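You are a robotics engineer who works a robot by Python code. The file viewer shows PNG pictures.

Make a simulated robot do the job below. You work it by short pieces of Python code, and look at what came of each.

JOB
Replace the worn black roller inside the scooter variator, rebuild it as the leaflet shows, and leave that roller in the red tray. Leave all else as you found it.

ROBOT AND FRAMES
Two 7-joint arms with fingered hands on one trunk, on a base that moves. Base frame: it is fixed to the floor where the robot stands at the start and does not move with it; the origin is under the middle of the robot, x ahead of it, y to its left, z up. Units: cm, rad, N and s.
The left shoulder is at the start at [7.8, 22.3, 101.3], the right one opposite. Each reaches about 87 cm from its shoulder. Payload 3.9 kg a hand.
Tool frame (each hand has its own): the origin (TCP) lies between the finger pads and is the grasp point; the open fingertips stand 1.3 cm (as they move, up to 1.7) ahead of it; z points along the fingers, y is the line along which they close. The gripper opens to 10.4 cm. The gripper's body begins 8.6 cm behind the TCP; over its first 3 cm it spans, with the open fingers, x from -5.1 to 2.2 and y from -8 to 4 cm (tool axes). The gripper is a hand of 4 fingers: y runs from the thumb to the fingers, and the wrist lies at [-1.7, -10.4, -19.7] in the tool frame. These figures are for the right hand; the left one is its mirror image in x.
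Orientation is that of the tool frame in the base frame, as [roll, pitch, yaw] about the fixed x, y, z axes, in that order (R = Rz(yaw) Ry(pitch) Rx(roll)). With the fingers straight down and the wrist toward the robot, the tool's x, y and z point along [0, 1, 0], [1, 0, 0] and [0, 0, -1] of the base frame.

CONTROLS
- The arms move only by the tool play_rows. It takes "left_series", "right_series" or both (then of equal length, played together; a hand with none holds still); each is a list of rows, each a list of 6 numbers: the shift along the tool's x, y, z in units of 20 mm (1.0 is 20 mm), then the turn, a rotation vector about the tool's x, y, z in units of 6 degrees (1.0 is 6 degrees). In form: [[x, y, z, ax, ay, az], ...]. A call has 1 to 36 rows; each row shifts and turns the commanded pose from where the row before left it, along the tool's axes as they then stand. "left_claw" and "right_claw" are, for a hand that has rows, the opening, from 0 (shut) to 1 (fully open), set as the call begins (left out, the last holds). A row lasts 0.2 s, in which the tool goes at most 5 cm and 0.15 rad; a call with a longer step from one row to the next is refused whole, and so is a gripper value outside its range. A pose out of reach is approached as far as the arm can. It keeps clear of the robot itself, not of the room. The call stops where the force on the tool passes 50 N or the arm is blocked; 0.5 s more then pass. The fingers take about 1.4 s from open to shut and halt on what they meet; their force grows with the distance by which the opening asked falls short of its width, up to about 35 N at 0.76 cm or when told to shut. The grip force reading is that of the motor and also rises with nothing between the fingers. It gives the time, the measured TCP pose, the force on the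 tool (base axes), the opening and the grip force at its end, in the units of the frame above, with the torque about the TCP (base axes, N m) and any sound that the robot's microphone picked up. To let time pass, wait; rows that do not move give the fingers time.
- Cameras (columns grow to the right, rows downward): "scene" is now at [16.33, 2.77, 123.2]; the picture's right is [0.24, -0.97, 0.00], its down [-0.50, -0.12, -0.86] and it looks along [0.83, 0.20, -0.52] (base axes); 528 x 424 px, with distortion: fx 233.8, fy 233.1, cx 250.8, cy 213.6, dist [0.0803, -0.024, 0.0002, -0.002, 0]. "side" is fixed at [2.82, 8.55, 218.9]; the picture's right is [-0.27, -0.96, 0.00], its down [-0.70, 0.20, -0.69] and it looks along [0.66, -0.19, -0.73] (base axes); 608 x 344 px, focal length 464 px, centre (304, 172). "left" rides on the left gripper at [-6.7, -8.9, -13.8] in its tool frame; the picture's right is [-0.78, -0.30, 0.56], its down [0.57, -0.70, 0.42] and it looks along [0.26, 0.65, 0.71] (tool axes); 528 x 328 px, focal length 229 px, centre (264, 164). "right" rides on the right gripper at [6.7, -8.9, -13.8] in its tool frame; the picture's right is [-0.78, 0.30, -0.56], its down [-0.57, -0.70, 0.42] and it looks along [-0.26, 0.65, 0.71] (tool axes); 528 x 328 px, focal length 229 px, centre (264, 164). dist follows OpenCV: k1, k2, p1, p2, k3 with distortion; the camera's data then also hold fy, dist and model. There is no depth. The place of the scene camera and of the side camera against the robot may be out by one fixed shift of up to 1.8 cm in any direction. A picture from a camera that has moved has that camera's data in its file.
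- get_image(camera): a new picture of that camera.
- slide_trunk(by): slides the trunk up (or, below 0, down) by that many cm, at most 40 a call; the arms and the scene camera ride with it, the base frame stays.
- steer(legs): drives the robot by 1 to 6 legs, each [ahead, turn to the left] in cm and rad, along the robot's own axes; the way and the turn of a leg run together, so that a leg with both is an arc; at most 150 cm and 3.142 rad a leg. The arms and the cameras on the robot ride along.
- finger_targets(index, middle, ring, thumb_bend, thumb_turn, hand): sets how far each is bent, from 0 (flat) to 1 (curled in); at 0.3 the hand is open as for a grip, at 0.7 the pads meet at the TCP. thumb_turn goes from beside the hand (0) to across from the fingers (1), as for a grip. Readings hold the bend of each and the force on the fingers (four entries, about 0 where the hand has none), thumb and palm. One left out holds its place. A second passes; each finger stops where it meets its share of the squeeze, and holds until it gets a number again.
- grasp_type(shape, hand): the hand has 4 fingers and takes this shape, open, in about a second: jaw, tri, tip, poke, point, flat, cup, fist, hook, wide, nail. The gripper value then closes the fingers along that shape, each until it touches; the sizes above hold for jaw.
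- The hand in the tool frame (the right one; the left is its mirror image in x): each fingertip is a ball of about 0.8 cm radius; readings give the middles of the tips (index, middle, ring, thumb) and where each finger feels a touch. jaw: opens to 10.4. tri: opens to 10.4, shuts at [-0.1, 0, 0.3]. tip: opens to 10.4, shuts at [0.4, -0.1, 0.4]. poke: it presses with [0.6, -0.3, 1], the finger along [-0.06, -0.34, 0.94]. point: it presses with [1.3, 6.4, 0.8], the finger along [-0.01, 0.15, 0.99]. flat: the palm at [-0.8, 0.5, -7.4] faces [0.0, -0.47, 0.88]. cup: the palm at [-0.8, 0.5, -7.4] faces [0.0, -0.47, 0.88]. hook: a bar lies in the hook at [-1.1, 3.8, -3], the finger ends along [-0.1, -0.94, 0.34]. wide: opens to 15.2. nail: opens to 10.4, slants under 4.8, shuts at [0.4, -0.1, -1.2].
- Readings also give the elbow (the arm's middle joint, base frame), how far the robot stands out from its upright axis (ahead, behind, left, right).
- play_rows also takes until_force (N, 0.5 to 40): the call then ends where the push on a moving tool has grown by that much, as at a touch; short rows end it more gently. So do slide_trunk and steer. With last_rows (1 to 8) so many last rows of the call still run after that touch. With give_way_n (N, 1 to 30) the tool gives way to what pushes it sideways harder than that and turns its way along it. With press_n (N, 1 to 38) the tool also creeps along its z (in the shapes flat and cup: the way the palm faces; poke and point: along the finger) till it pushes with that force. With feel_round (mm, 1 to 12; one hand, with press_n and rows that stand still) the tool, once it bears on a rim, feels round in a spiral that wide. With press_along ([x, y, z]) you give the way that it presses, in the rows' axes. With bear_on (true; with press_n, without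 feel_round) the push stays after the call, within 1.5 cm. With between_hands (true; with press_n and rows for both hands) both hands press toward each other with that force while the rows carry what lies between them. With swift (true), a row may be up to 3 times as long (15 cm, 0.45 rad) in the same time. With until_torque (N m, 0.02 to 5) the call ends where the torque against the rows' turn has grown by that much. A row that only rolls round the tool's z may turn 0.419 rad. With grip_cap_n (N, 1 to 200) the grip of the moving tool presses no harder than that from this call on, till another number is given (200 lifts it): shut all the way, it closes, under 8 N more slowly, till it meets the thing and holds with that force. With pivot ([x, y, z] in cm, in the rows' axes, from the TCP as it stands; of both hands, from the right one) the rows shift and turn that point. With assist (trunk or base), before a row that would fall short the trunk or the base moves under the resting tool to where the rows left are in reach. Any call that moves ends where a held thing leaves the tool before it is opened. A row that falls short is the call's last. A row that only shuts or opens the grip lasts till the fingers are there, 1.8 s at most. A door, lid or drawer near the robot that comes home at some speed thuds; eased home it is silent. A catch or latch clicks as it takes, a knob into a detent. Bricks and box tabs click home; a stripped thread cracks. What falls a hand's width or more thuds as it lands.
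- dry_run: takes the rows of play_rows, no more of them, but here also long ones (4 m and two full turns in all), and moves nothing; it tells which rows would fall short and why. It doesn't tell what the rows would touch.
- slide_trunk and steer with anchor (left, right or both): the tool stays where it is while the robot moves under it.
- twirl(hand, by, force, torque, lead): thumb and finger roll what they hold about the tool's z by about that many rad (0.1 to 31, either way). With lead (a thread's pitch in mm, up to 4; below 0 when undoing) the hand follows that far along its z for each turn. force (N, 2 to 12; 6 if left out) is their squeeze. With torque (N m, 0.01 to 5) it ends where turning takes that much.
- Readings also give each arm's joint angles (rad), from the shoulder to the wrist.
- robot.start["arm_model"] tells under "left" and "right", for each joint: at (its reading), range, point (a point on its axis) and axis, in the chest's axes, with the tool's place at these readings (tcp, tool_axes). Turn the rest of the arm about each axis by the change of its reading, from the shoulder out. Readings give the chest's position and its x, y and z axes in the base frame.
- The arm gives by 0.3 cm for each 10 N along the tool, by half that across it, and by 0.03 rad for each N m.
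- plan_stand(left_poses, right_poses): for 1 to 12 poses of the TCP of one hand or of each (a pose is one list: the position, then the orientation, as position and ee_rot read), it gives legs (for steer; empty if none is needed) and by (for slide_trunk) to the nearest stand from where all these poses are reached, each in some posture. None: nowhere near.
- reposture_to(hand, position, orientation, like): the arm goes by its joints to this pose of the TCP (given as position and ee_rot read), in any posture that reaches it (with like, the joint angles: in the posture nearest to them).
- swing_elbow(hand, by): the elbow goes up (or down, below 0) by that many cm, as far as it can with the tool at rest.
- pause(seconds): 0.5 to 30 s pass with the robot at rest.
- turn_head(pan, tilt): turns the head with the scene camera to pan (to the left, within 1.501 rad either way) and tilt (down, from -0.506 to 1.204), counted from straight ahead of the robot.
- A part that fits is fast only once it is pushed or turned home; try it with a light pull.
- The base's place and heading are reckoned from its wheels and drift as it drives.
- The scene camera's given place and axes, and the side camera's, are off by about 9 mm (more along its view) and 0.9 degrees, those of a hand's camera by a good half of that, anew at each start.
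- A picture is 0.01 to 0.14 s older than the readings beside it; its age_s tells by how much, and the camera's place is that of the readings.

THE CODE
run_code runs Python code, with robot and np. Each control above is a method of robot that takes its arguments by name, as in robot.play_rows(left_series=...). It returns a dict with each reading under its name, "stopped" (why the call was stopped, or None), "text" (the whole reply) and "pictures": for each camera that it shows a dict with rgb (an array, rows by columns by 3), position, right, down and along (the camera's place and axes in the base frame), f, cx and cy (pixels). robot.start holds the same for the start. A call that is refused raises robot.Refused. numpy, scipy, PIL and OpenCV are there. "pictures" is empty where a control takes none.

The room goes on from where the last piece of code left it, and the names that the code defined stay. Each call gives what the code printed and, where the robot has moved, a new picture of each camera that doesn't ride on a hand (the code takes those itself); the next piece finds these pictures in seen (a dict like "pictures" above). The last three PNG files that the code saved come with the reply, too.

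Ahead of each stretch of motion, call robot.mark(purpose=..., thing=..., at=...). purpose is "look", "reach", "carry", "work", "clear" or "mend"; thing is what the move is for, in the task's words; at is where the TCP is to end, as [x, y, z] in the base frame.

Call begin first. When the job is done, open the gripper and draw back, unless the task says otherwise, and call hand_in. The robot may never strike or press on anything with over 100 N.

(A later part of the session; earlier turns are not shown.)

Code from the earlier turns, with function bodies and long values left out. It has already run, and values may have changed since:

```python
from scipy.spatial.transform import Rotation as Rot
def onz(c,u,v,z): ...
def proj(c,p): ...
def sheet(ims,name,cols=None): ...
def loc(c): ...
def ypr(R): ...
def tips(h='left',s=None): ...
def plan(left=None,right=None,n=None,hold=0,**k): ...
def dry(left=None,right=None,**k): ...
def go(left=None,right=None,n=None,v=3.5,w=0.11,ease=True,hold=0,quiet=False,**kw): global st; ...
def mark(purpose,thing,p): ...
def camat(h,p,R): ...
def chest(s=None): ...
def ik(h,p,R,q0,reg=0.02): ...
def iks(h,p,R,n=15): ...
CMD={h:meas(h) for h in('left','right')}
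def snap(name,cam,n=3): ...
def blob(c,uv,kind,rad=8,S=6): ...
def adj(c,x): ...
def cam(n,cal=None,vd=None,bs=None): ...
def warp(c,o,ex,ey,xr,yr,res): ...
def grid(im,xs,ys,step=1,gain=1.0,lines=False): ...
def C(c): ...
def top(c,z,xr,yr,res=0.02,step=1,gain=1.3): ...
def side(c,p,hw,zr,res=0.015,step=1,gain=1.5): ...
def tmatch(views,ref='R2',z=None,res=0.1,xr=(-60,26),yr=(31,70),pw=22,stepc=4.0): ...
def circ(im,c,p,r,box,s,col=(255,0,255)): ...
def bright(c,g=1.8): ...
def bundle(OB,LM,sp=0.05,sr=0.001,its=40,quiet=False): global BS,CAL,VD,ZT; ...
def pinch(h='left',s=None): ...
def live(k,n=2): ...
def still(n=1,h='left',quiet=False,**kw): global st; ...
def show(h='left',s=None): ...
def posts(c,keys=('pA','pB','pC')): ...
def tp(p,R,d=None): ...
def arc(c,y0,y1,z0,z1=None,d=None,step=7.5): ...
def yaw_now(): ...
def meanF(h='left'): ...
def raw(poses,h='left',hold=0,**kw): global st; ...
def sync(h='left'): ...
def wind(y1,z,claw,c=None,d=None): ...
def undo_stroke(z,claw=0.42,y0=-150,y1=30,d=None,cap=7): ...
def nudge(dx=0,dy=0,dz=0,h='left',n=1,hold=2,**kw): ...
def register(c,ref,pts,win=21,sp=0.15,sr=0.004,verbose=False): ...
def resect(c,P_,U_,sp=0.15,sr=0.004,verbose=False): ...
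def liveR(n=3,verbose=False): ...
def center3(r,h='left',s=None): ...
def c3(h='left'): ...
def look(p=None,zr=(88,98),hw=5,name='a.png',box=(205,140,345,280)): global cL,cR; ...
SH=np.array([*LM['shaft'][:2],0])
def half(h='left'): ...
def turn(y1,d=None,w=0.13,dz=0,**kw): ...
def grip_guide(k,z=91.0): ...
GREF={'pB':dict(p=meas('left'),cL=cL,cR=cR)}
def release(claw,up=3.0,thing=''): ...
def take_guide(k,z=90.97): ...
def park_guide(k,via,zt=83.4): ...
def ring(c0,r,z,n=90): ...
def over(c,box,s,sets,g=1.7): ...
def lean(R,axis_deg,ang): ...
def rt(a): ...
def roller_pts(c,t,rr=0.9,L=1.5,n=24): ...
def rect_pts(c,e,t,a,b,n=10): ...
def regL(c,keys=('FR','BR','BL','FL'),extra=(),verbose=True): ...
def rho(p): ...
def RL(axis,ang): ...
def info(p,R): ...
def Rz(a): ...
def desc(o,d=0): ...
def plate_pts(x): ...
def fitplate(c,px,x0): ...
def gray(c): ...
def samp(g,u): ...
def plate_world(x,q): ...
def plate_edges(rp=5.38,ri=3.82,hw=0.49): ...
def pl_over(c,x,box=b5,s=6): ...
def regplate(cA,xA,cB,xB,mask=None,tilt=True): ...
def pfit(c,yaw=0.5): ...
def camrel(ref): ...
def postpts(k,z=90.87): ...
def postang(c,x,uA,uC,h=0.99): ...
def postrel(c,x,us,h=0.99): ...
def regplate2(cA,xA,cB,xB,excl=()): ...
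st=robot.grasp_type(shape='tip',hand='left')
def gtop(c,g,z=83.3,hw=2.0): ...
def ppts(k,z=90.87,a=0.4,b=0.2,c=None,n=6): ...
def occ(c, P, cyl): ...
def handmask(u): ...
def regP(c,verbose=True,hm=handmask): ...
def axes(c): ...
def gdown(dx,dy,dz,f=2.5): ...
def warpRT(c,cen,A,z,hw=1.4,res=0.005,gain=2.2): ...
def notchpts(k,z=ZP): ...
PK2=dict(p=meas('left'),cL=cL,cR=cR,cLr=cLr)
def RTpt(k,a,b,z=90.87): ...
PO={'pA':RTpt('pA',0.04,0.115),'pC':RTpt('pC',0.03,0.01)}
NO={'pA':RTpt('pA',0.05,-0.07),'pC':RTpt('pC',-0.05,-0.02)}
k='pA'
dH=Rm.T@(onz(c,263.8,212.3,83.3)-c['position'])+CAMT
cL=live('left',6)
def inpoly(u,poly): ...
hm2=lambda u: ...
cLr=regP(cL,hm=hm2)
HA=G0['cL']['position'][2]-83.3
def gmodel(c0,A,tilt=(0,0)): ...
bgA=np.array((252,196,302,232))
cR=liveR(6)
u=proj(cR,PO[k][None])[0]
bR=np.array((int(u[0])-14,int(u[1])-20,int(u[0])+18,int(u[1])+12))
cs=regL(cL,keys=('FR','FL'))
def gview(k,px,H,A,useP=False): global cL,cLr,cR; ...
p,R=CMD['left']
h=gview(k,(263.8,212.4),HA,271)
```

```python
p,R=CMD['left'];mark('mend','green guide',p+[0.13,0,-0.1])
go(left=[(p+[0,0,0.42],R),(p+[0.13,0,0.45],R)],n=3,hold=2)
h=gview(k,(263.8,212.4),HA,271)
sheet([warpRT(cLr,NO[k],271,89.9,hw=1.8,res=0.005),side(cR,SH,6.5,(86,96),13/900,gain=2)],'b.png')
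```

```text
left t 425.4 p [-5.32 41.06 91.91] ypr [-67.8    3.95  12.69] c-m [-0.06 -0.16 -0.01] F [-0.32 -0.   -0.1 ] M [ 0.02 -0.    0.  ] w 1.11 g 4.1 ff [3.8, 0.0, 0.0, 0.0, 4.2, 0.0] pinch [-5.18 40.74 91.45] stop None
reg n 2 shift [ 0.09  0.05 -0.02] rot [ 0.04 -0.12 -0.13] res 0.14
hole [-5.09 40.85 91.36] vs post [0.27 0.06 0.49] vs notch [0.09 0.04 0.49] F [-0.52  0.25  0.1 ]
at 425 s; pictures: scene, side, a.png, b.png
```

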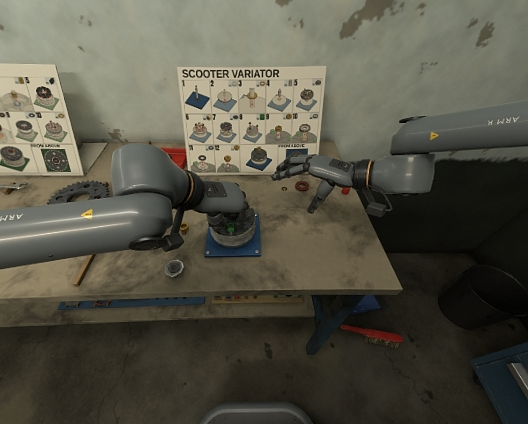

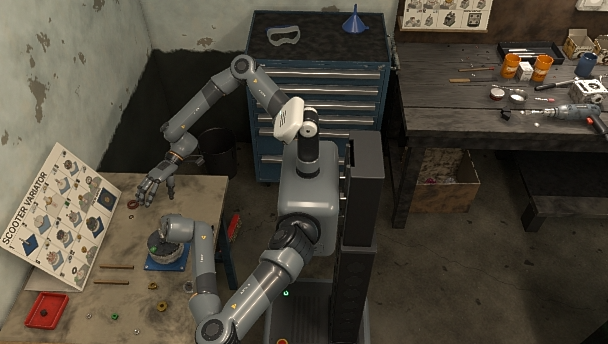

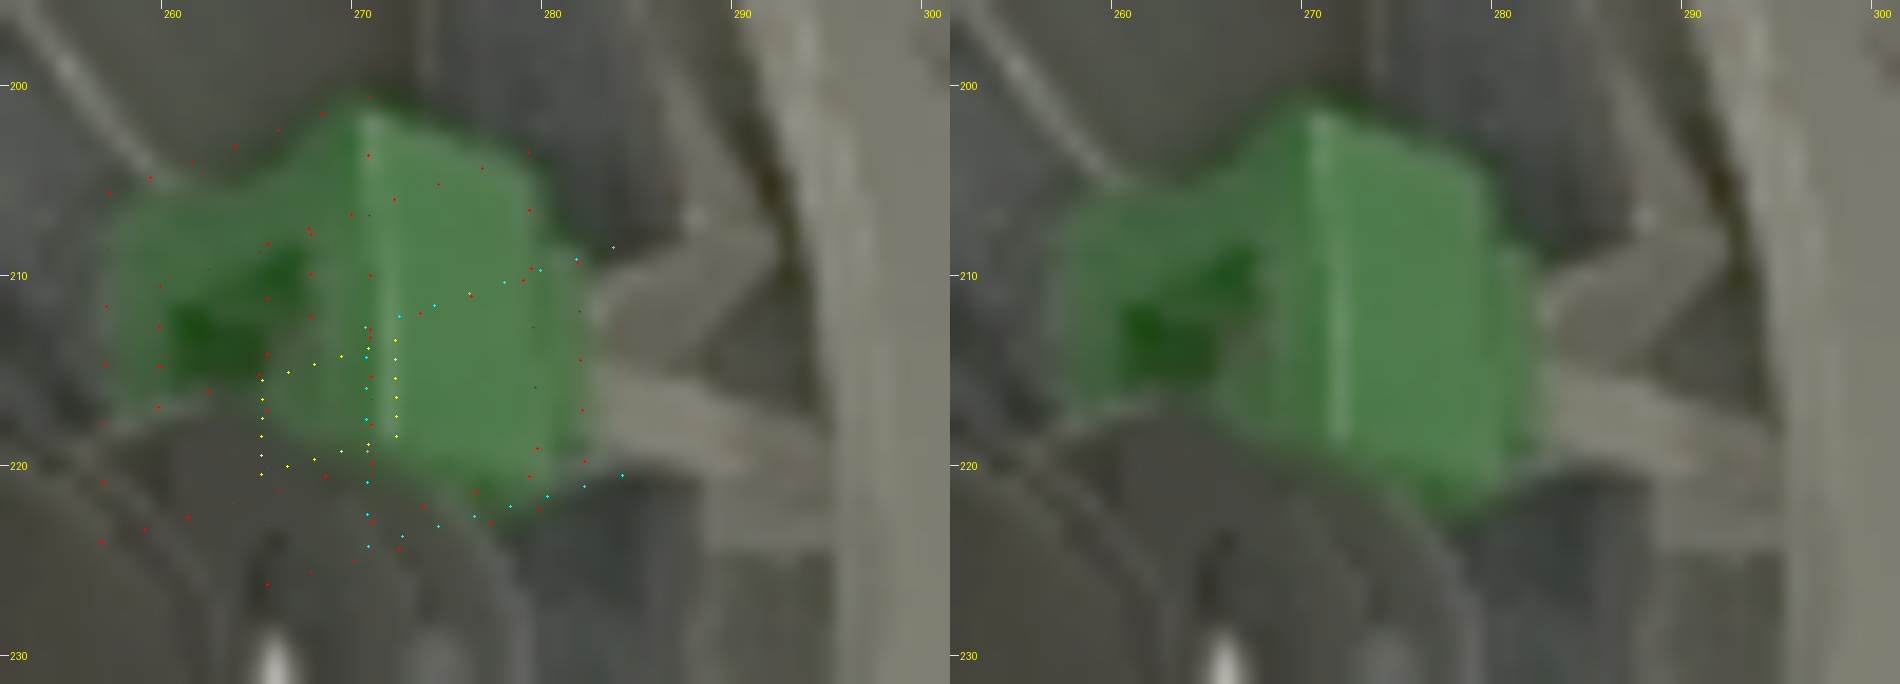

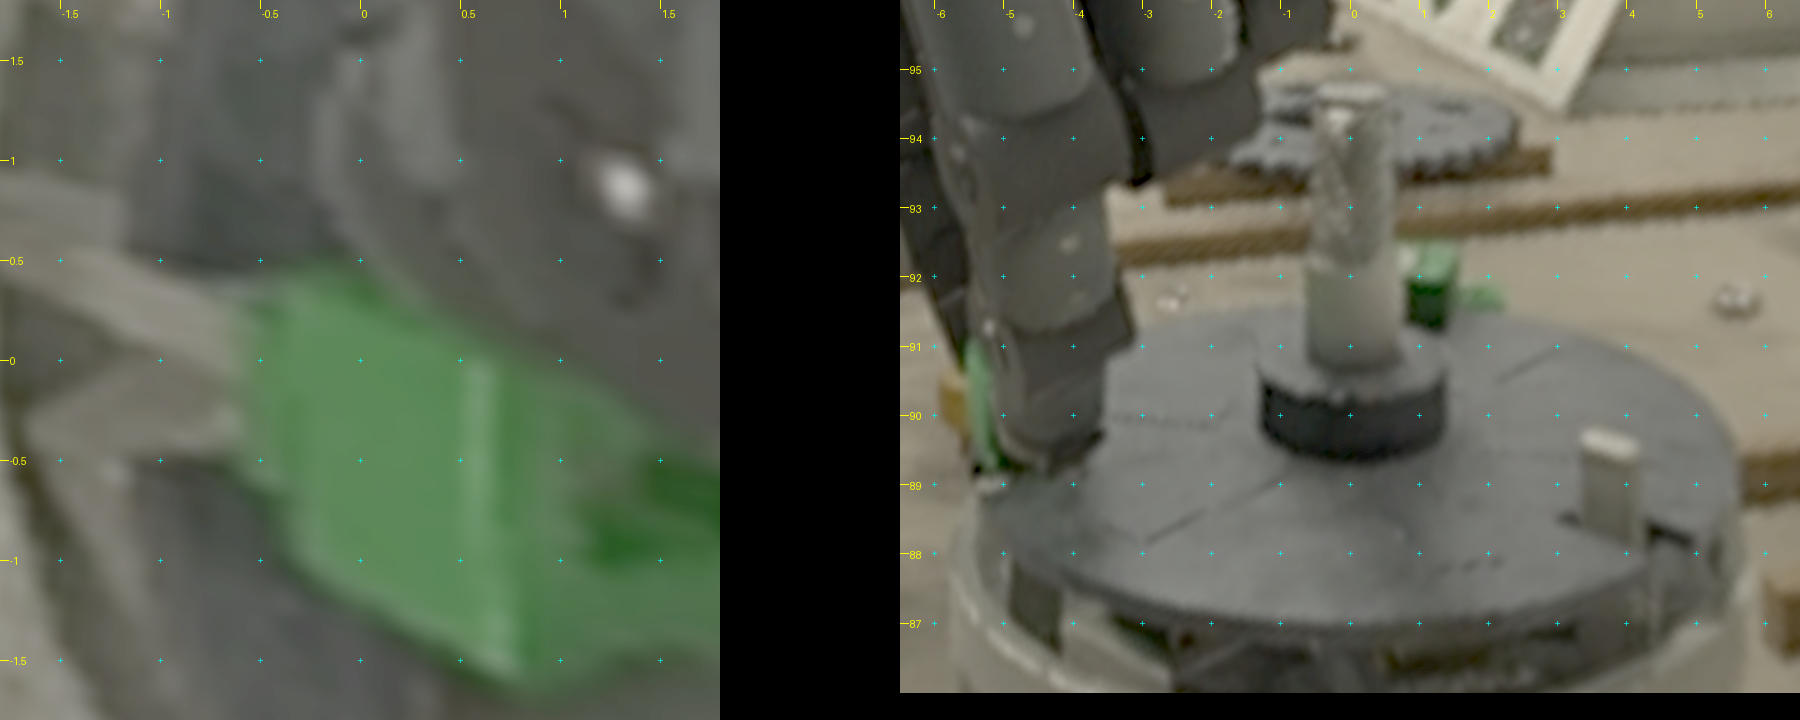

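```python
p,R=CMD['left'];c0=p+R@dH;R2=Rz(-2.0)@R
mark('carry','green guide',p+[0,0,-0.5])
go(left=[tp(c0+[0.005,0,0],R2,dH)],n=1,quiet=True)
gdown(0,0,-0.5,f=2.5)
h=gview(k,(263.8,212.4),HA,271)
sheet([warpRT(cLr,NO[k],271,89.9,hw=1.8,res=0.005),side(cR,SH,6.5,(86,96),13/900,gain=2)],'b.png')
```

```text
left t 426.9 p [-5.31 40.99 91.49] ypr [-69.58   3.94  12.81] c-m [-0.06 -0.09 -0.09] F [0.6 0.1 1.5] M [ 0.01 -0.01 -0.02] w 1.2 g 3.3 ff [4.1, 0.0, 0.0, 0.1, 4.4, 0.0] pinch [-5.16 40.78 91.03] stop None
reg n 2 shift [ 0.06 -0.08  0.  ] rot [ 0.04  0.   -0.25] res 0.14
hole [-5.07 40.8  90.89] vs post [ 0.3  -0.    0.02] vs notch [ 0.12 -0.01  0.02] F [ 0.13 -0.01  1.26]
at 427 s; pictures: scene, side, a.png, b.png
```

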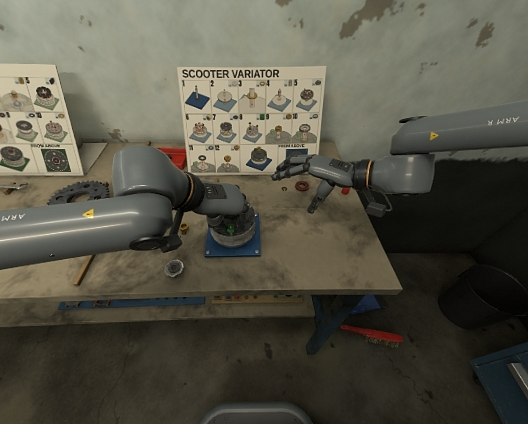

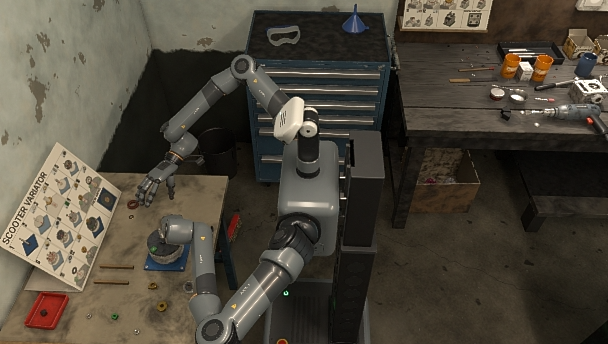

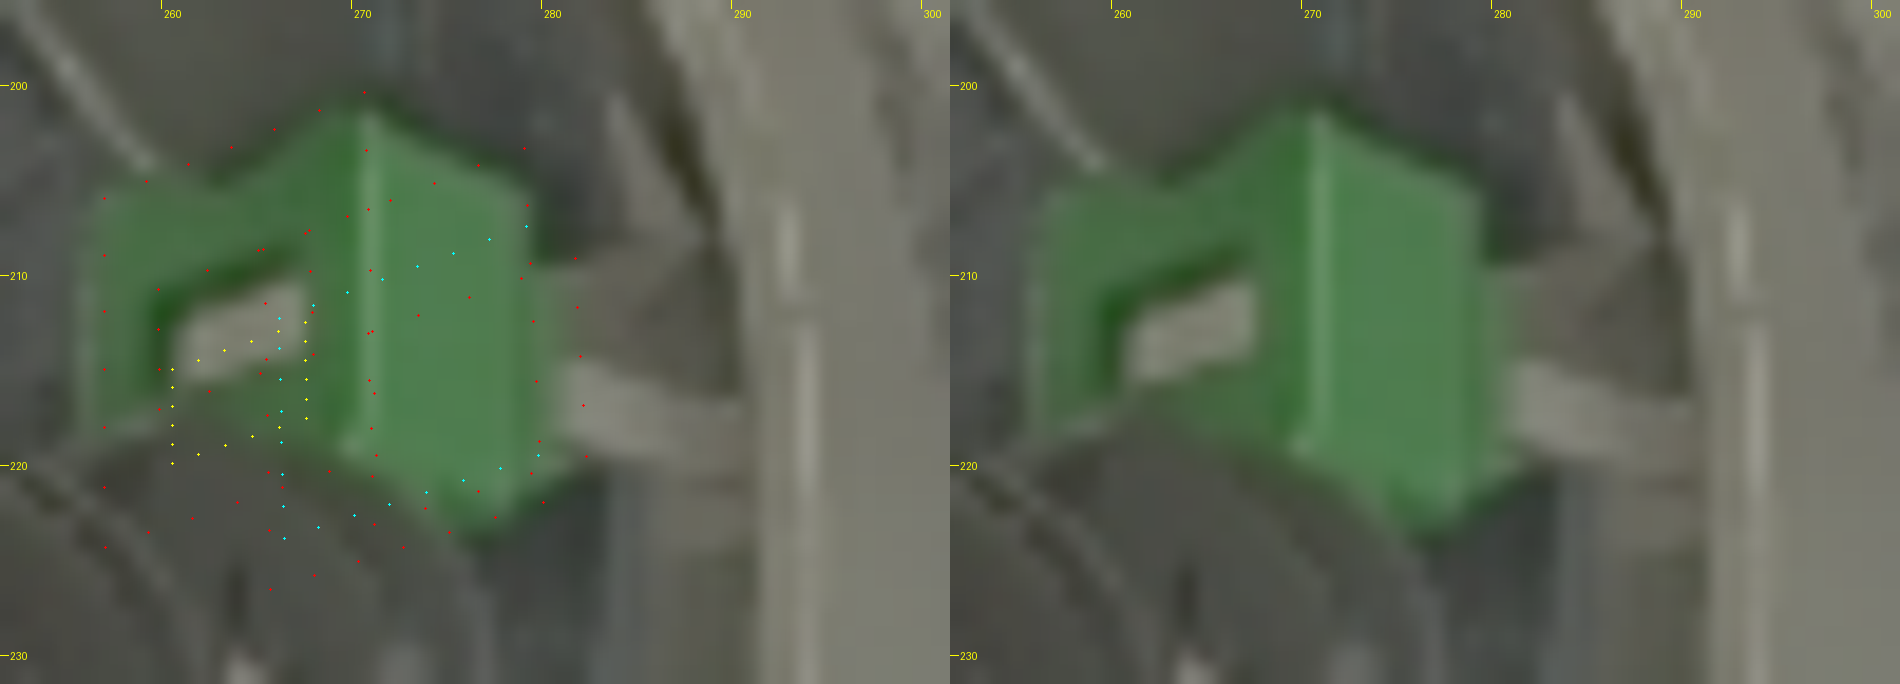

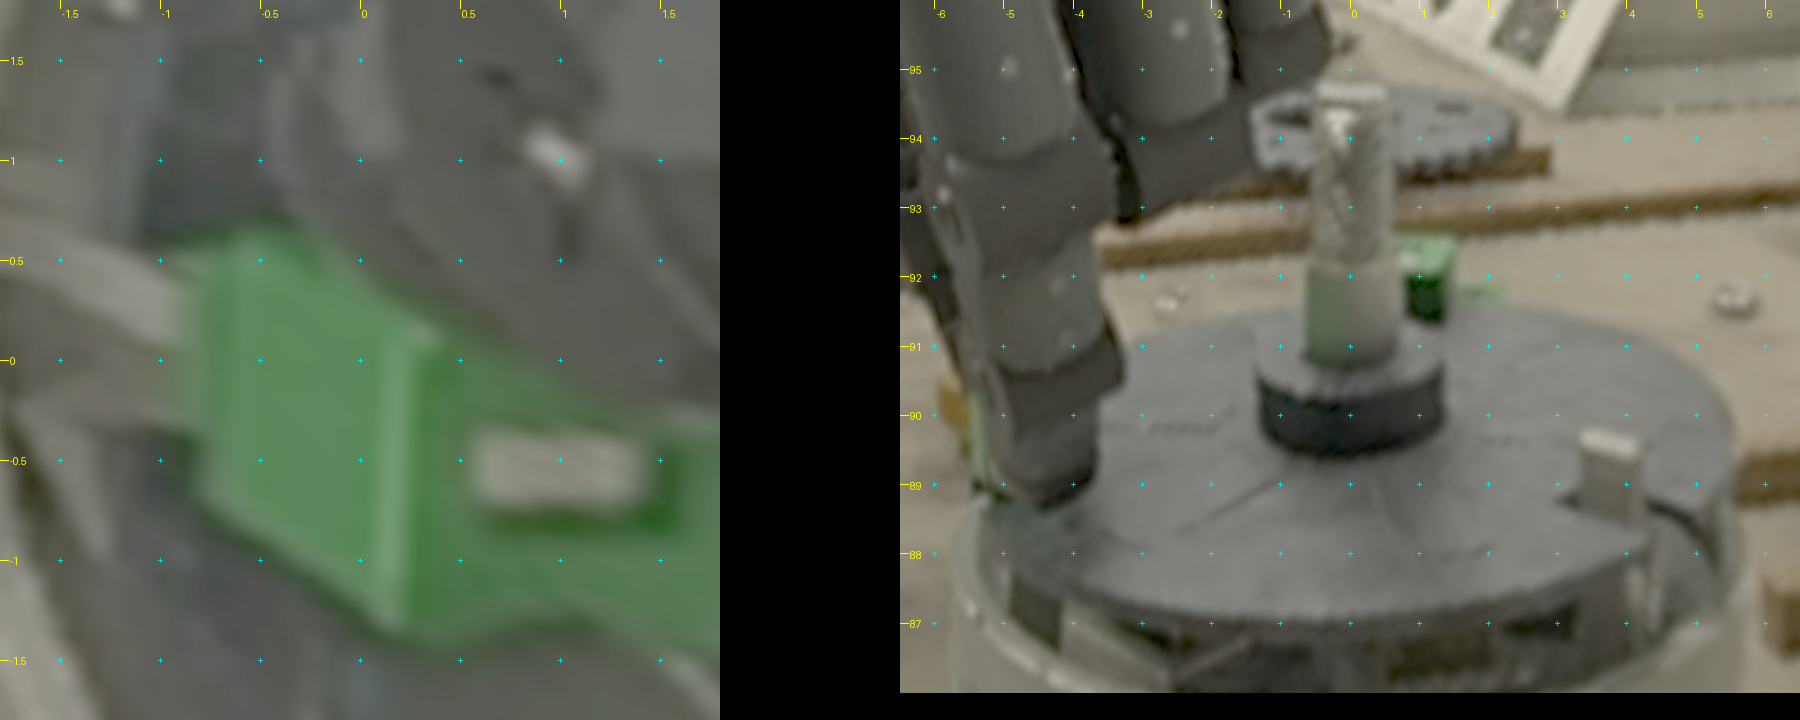

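```python
p,R=CMD['left'];c0=p+R@dH;R2=Rz(2.2)@R
mark('mend','green guide',p+[0,0,0.4])
raw([tp(c0+[0,0,0.25],R,dH),tp(c0+[0.02,-0.02,0.45],Rz(1)@R,dH),tp(c0+[0.15,-0.04,0.5],R2,dH),tp(c0+[0.15,-0.04,0.5],R2,dH),tp(c0+[0.0,-0.04,0.42],R2,dH)],hold=2);show()
h=gview(k,(263.8,212.4),HA,271)
sheet([warpRT(cLr,NO[k],271,89.9,hw=1.8,res=0.005),side(cR,SH,6.5,(86,96),13/900,gain=2)],'b.png')
```

```text
left t 428.6 p [-5.43 41.12 91.71] ypr [-67.73   3.89  12.69] c-m [ 0.05 -0.26  0.11] F [-0.61  0.53 -0.2 ] M [ 0.04 -0.01  0.  ] w 1.15 g 4.1 ff [4.1, 0.1, 0.0, 0.0, 4.1, 0.0] pinch [-5.29 40.89 91.28] stop None
reg n 2 shift [ 0.17 -0.03 -0.04] rot [ 0.1  -0.01 -0.13] res 0.08
hole [-5.06 40.82 91.24] vs post [0.3  0.03 0.37] vs notch [0.12 0.01 0.37] F [-0.05  0.12  0.44]
at 429 s; pictures: scene, side, a.png, b.png
```

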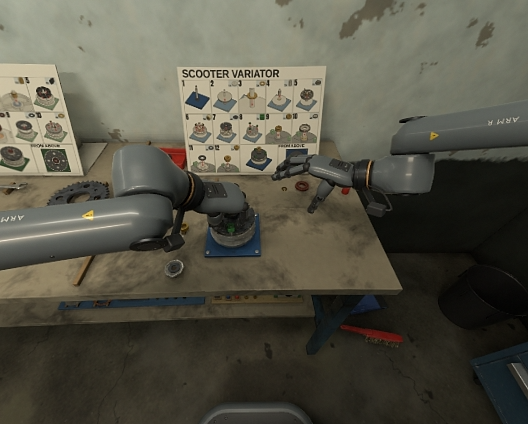

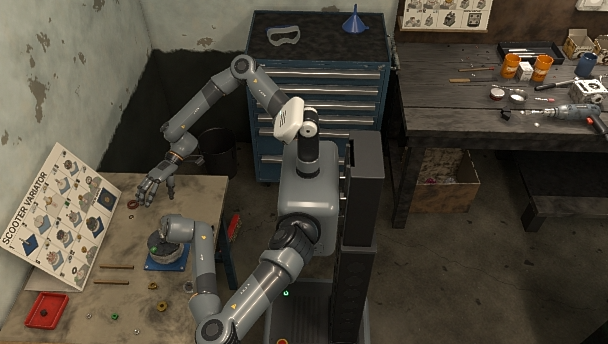

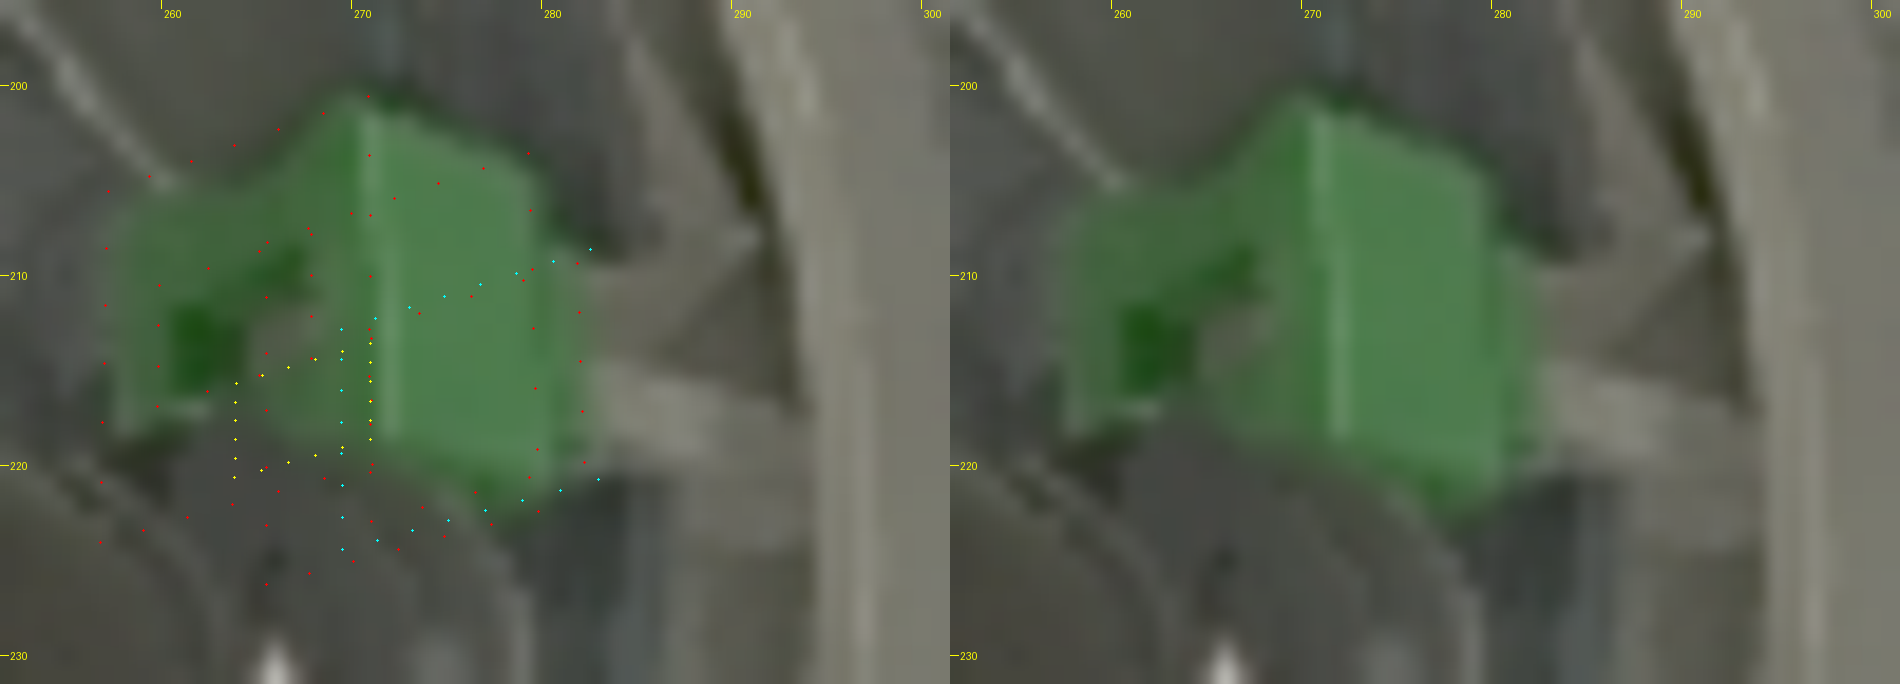

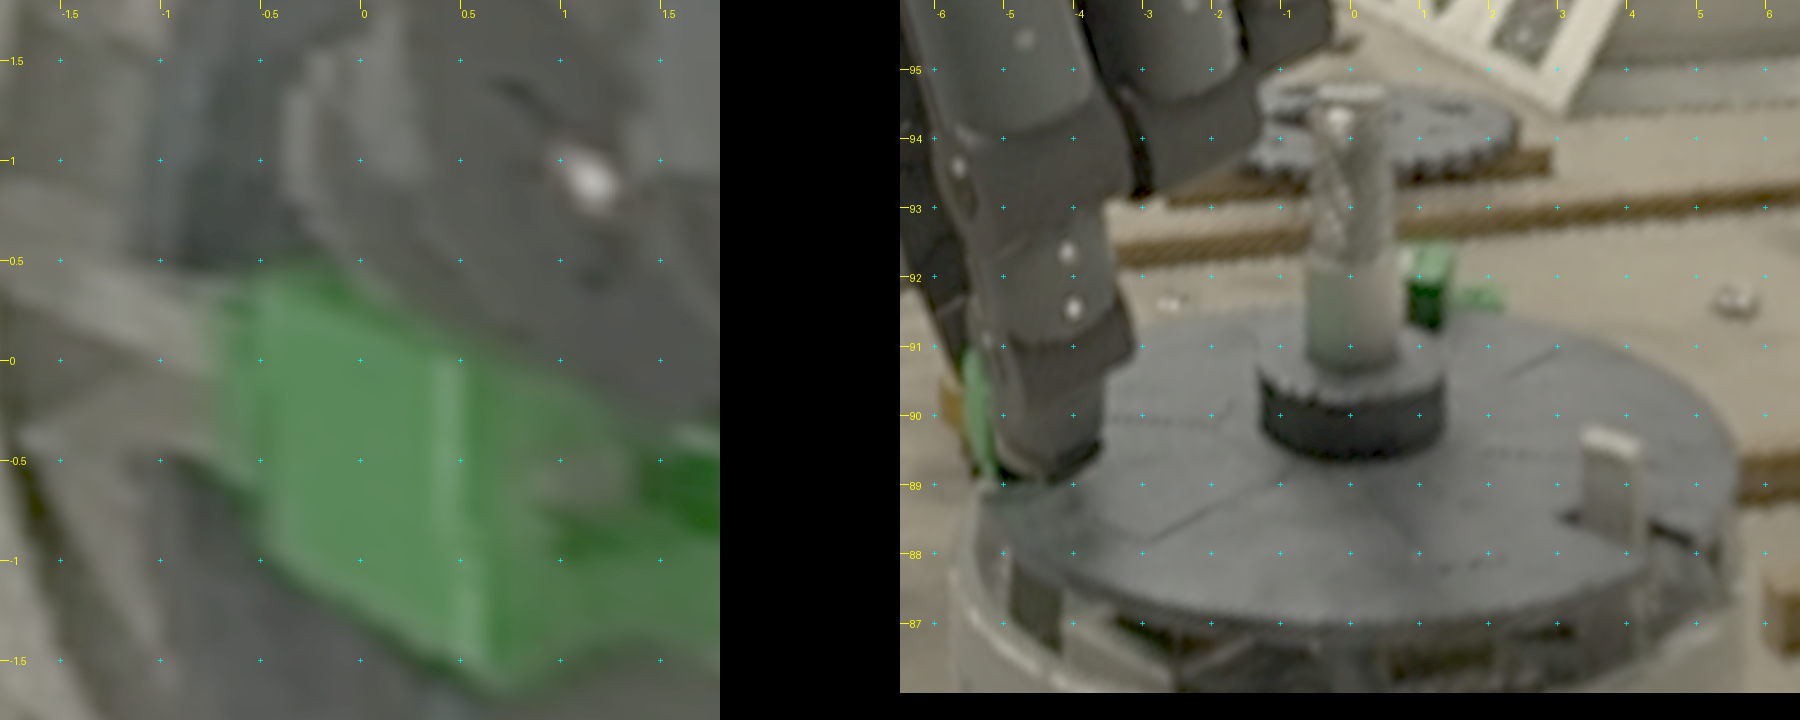

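```python
mark('carry','green guide',CMD['left'][0]+[0,0,-0.4])
gdown(0,0,-0.38,f=2.5)
h=gview(k,(263.8,212.4),HA,271)
sheet([warpRT(cLr,NO[k],271,89.9,hw=1.8,res=0.005),side(cR,SH,6.5,(86,96),13/900,gain=2)],'b.png')
```

```text
left t 429.6 p [-5.3  41.01 91.45] ypr [-67.73   3.89  12.69] c-m [-0.08 -0.16 -0.01] F [ 0.13 -0.06  0.6 ] M [-0.    0.01  0.  ] w 1.26 g 4.0 ff [4.3, 0.0, 0.0, 0.1, 4.2, 0.0] pinch [-5.16 40.81 91.  ] stop None
reg n 2 shift [-0.    0.01  0.07] rot [ 0.01 -0.07 -0.03] res 0.07
hole [-5.01 40.8  90.87] vs post [0.35 0.   0.  ] vs notch [ 0.17 -0.01  0.  ] F [ 0.28 -0.52  1.59]
at 430 s; pictures: scene, side, a.png, b.png
```

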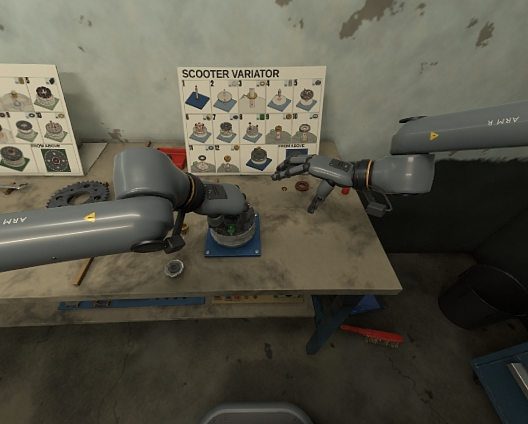

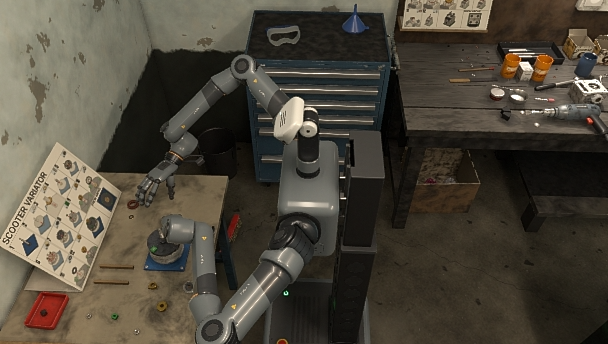

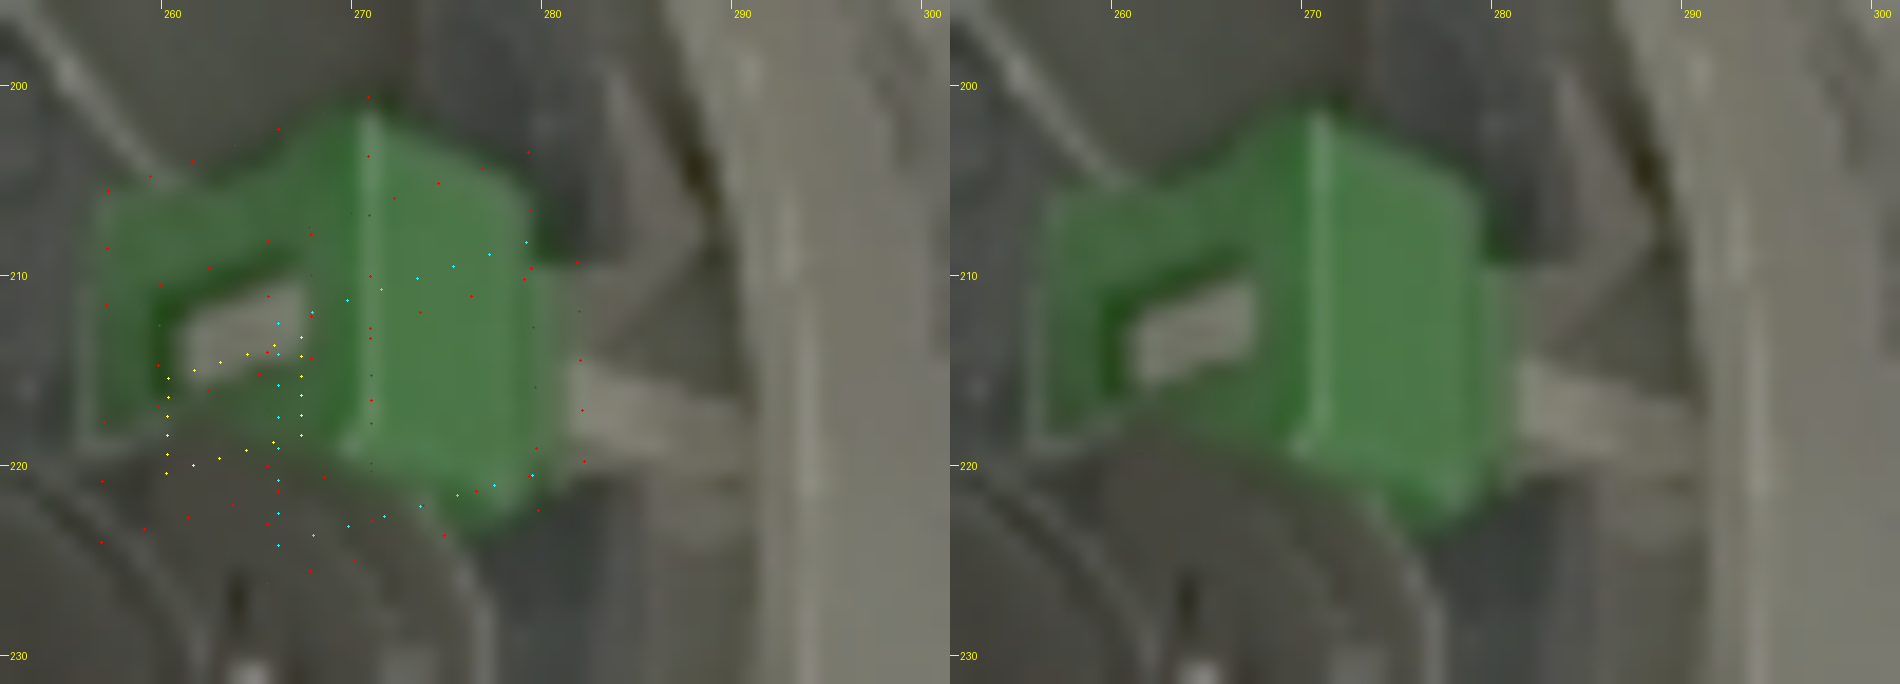

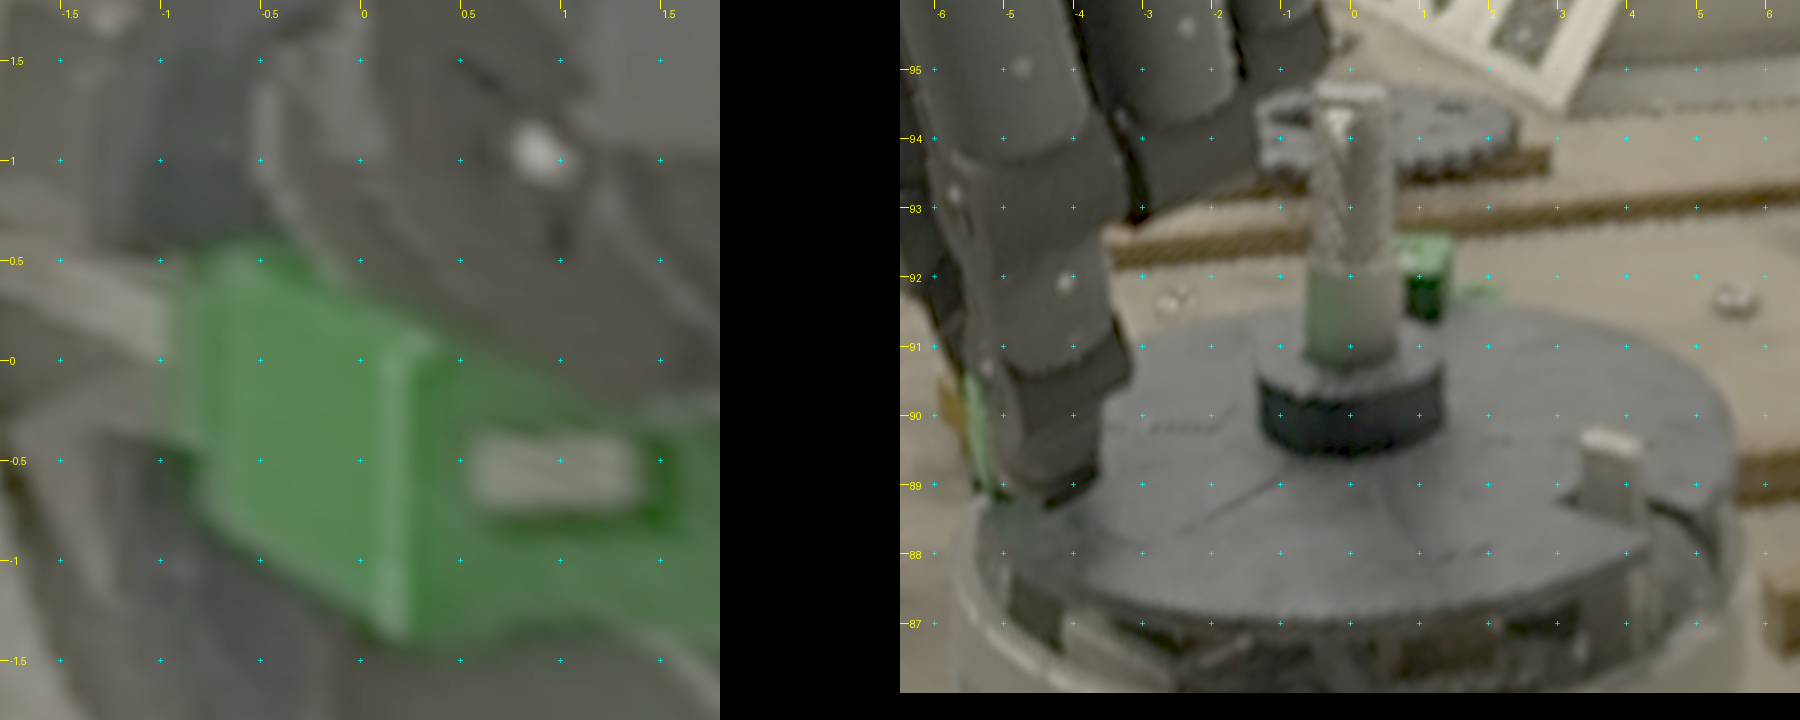

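```python
cR=liveR(8)
u=proj(cR,PO[k][None])[0];bR=np.array((int(u[0])-18,int(u[1])-14,int(u[0])+26,int(u[1])+30))
sheet([over(cR,bR,14,[],g=2.2),over(GREF['pA']['cR'],bR,14,[],g=2.2),over(PK2['cR'],bR,14,[],g=2.2)],'a.png')
sheet([over(cL,bgA,19,[],g=1.9),over(GREF['pA']['cL'],bgA,19,[],g=1.9)],'b.png')
print(st['left_touch'],tips()[[0,3]])
```

```text
[[-0.55, 0.76, 0.47], None, None, [-0.19, -0.6, 0.3]] [[-3.83 40.88 90.95]
 [-6.48 40.74 91.04]]
at 430 s; pictures: a.png, b.png
```

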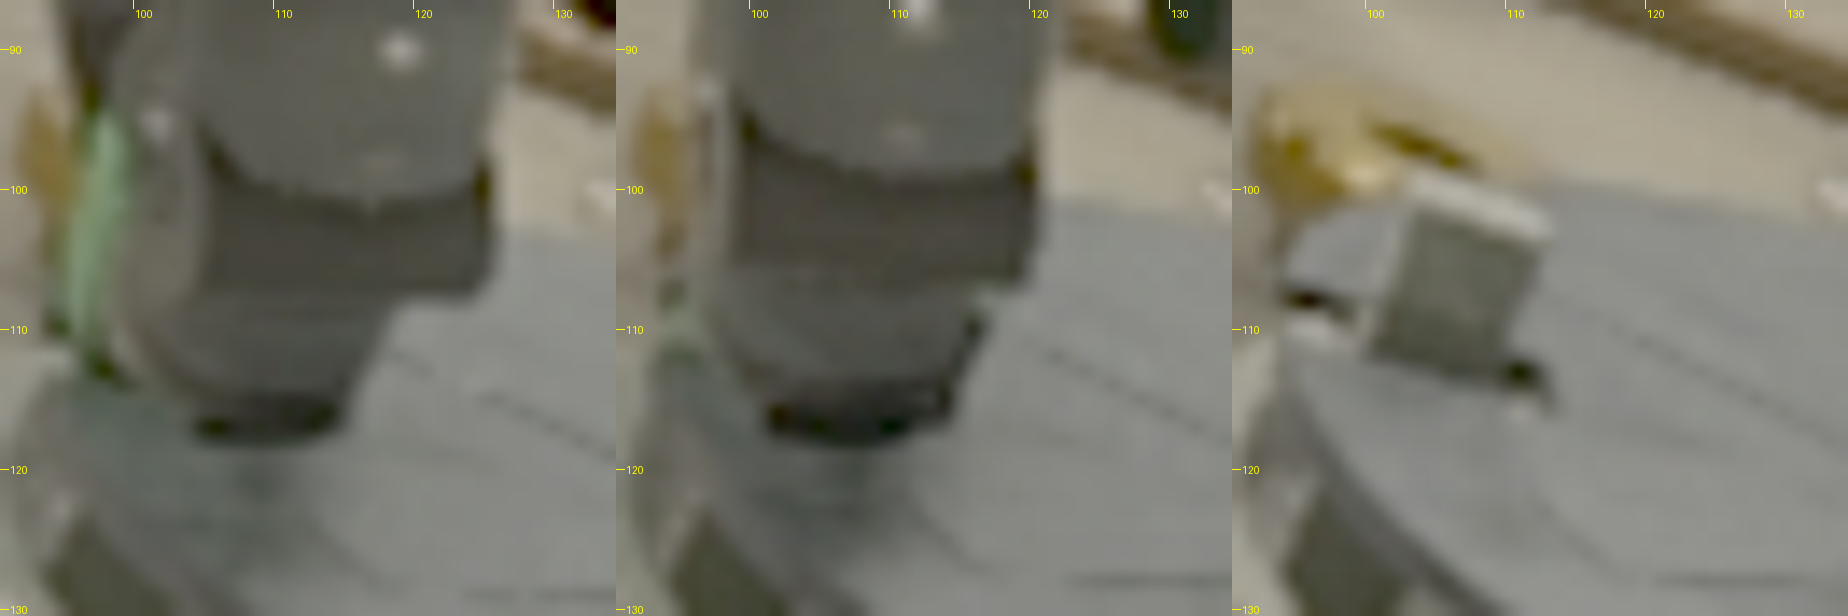

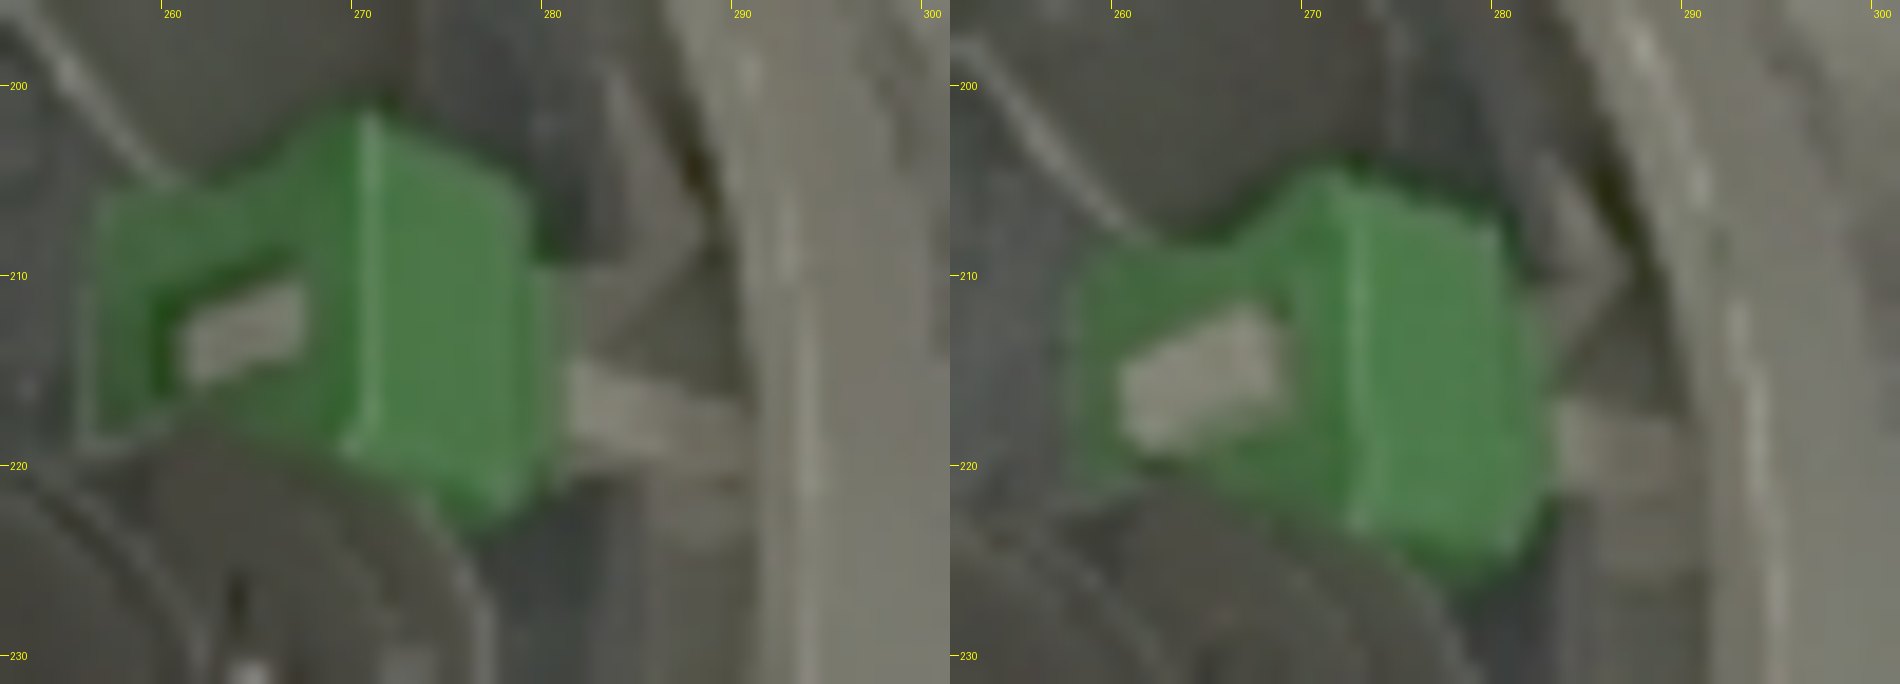

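```python
p,R=CMD['left'];c0=p+R@dH
R2=Rot.from_rotvec(np.radians([-2.5,-3.5,-1.0])).as_matrix()@R
mark('mend','green guide',p)
go(left=[tp(c0+[0,0,0.3],R,dH),tp(c0+[0.0,-0.04,0.5],R2,dH)],n=3,hold=1,quiet=True)
gdown(0,0,-0.55,f=2.5)
h=gview(k,(263.8,212.4),HA,271)
sheet([warpRT(cLr,NO[k],271,89.9,hw=1.8,res=0.005),side(cR,SH,6.5,(86,96),13/900,gain=2)],'b.png')
```

```text
left t 431.5 p [-5.43 40.96 91.31] ypr [-68.23   6.04   8.64] c-m [ 0.02 -0.12  0.07] F [0.08 1.3  1.  ] M [0.01 0.   0.03] w 1.2 g 4.3 ff [4.1, 0.1, 0.1, 0.0, 4.7, 0.0] pinch [-5.25 40.66 90.93] stop None
reg n 2 shift [ 0.03 -0.05  0.09] rot [ 0.06 -0.06 -0.1 ] res 0.13
hole [-5.17 40.52 91.15] vs post [ 0.2  -0.28  0.28] vs notch [ 0.01 -0.29  0.28] F [0.01 0.59 0.33]
at 432 s; pictures: scene, side, a.png, b.png
```

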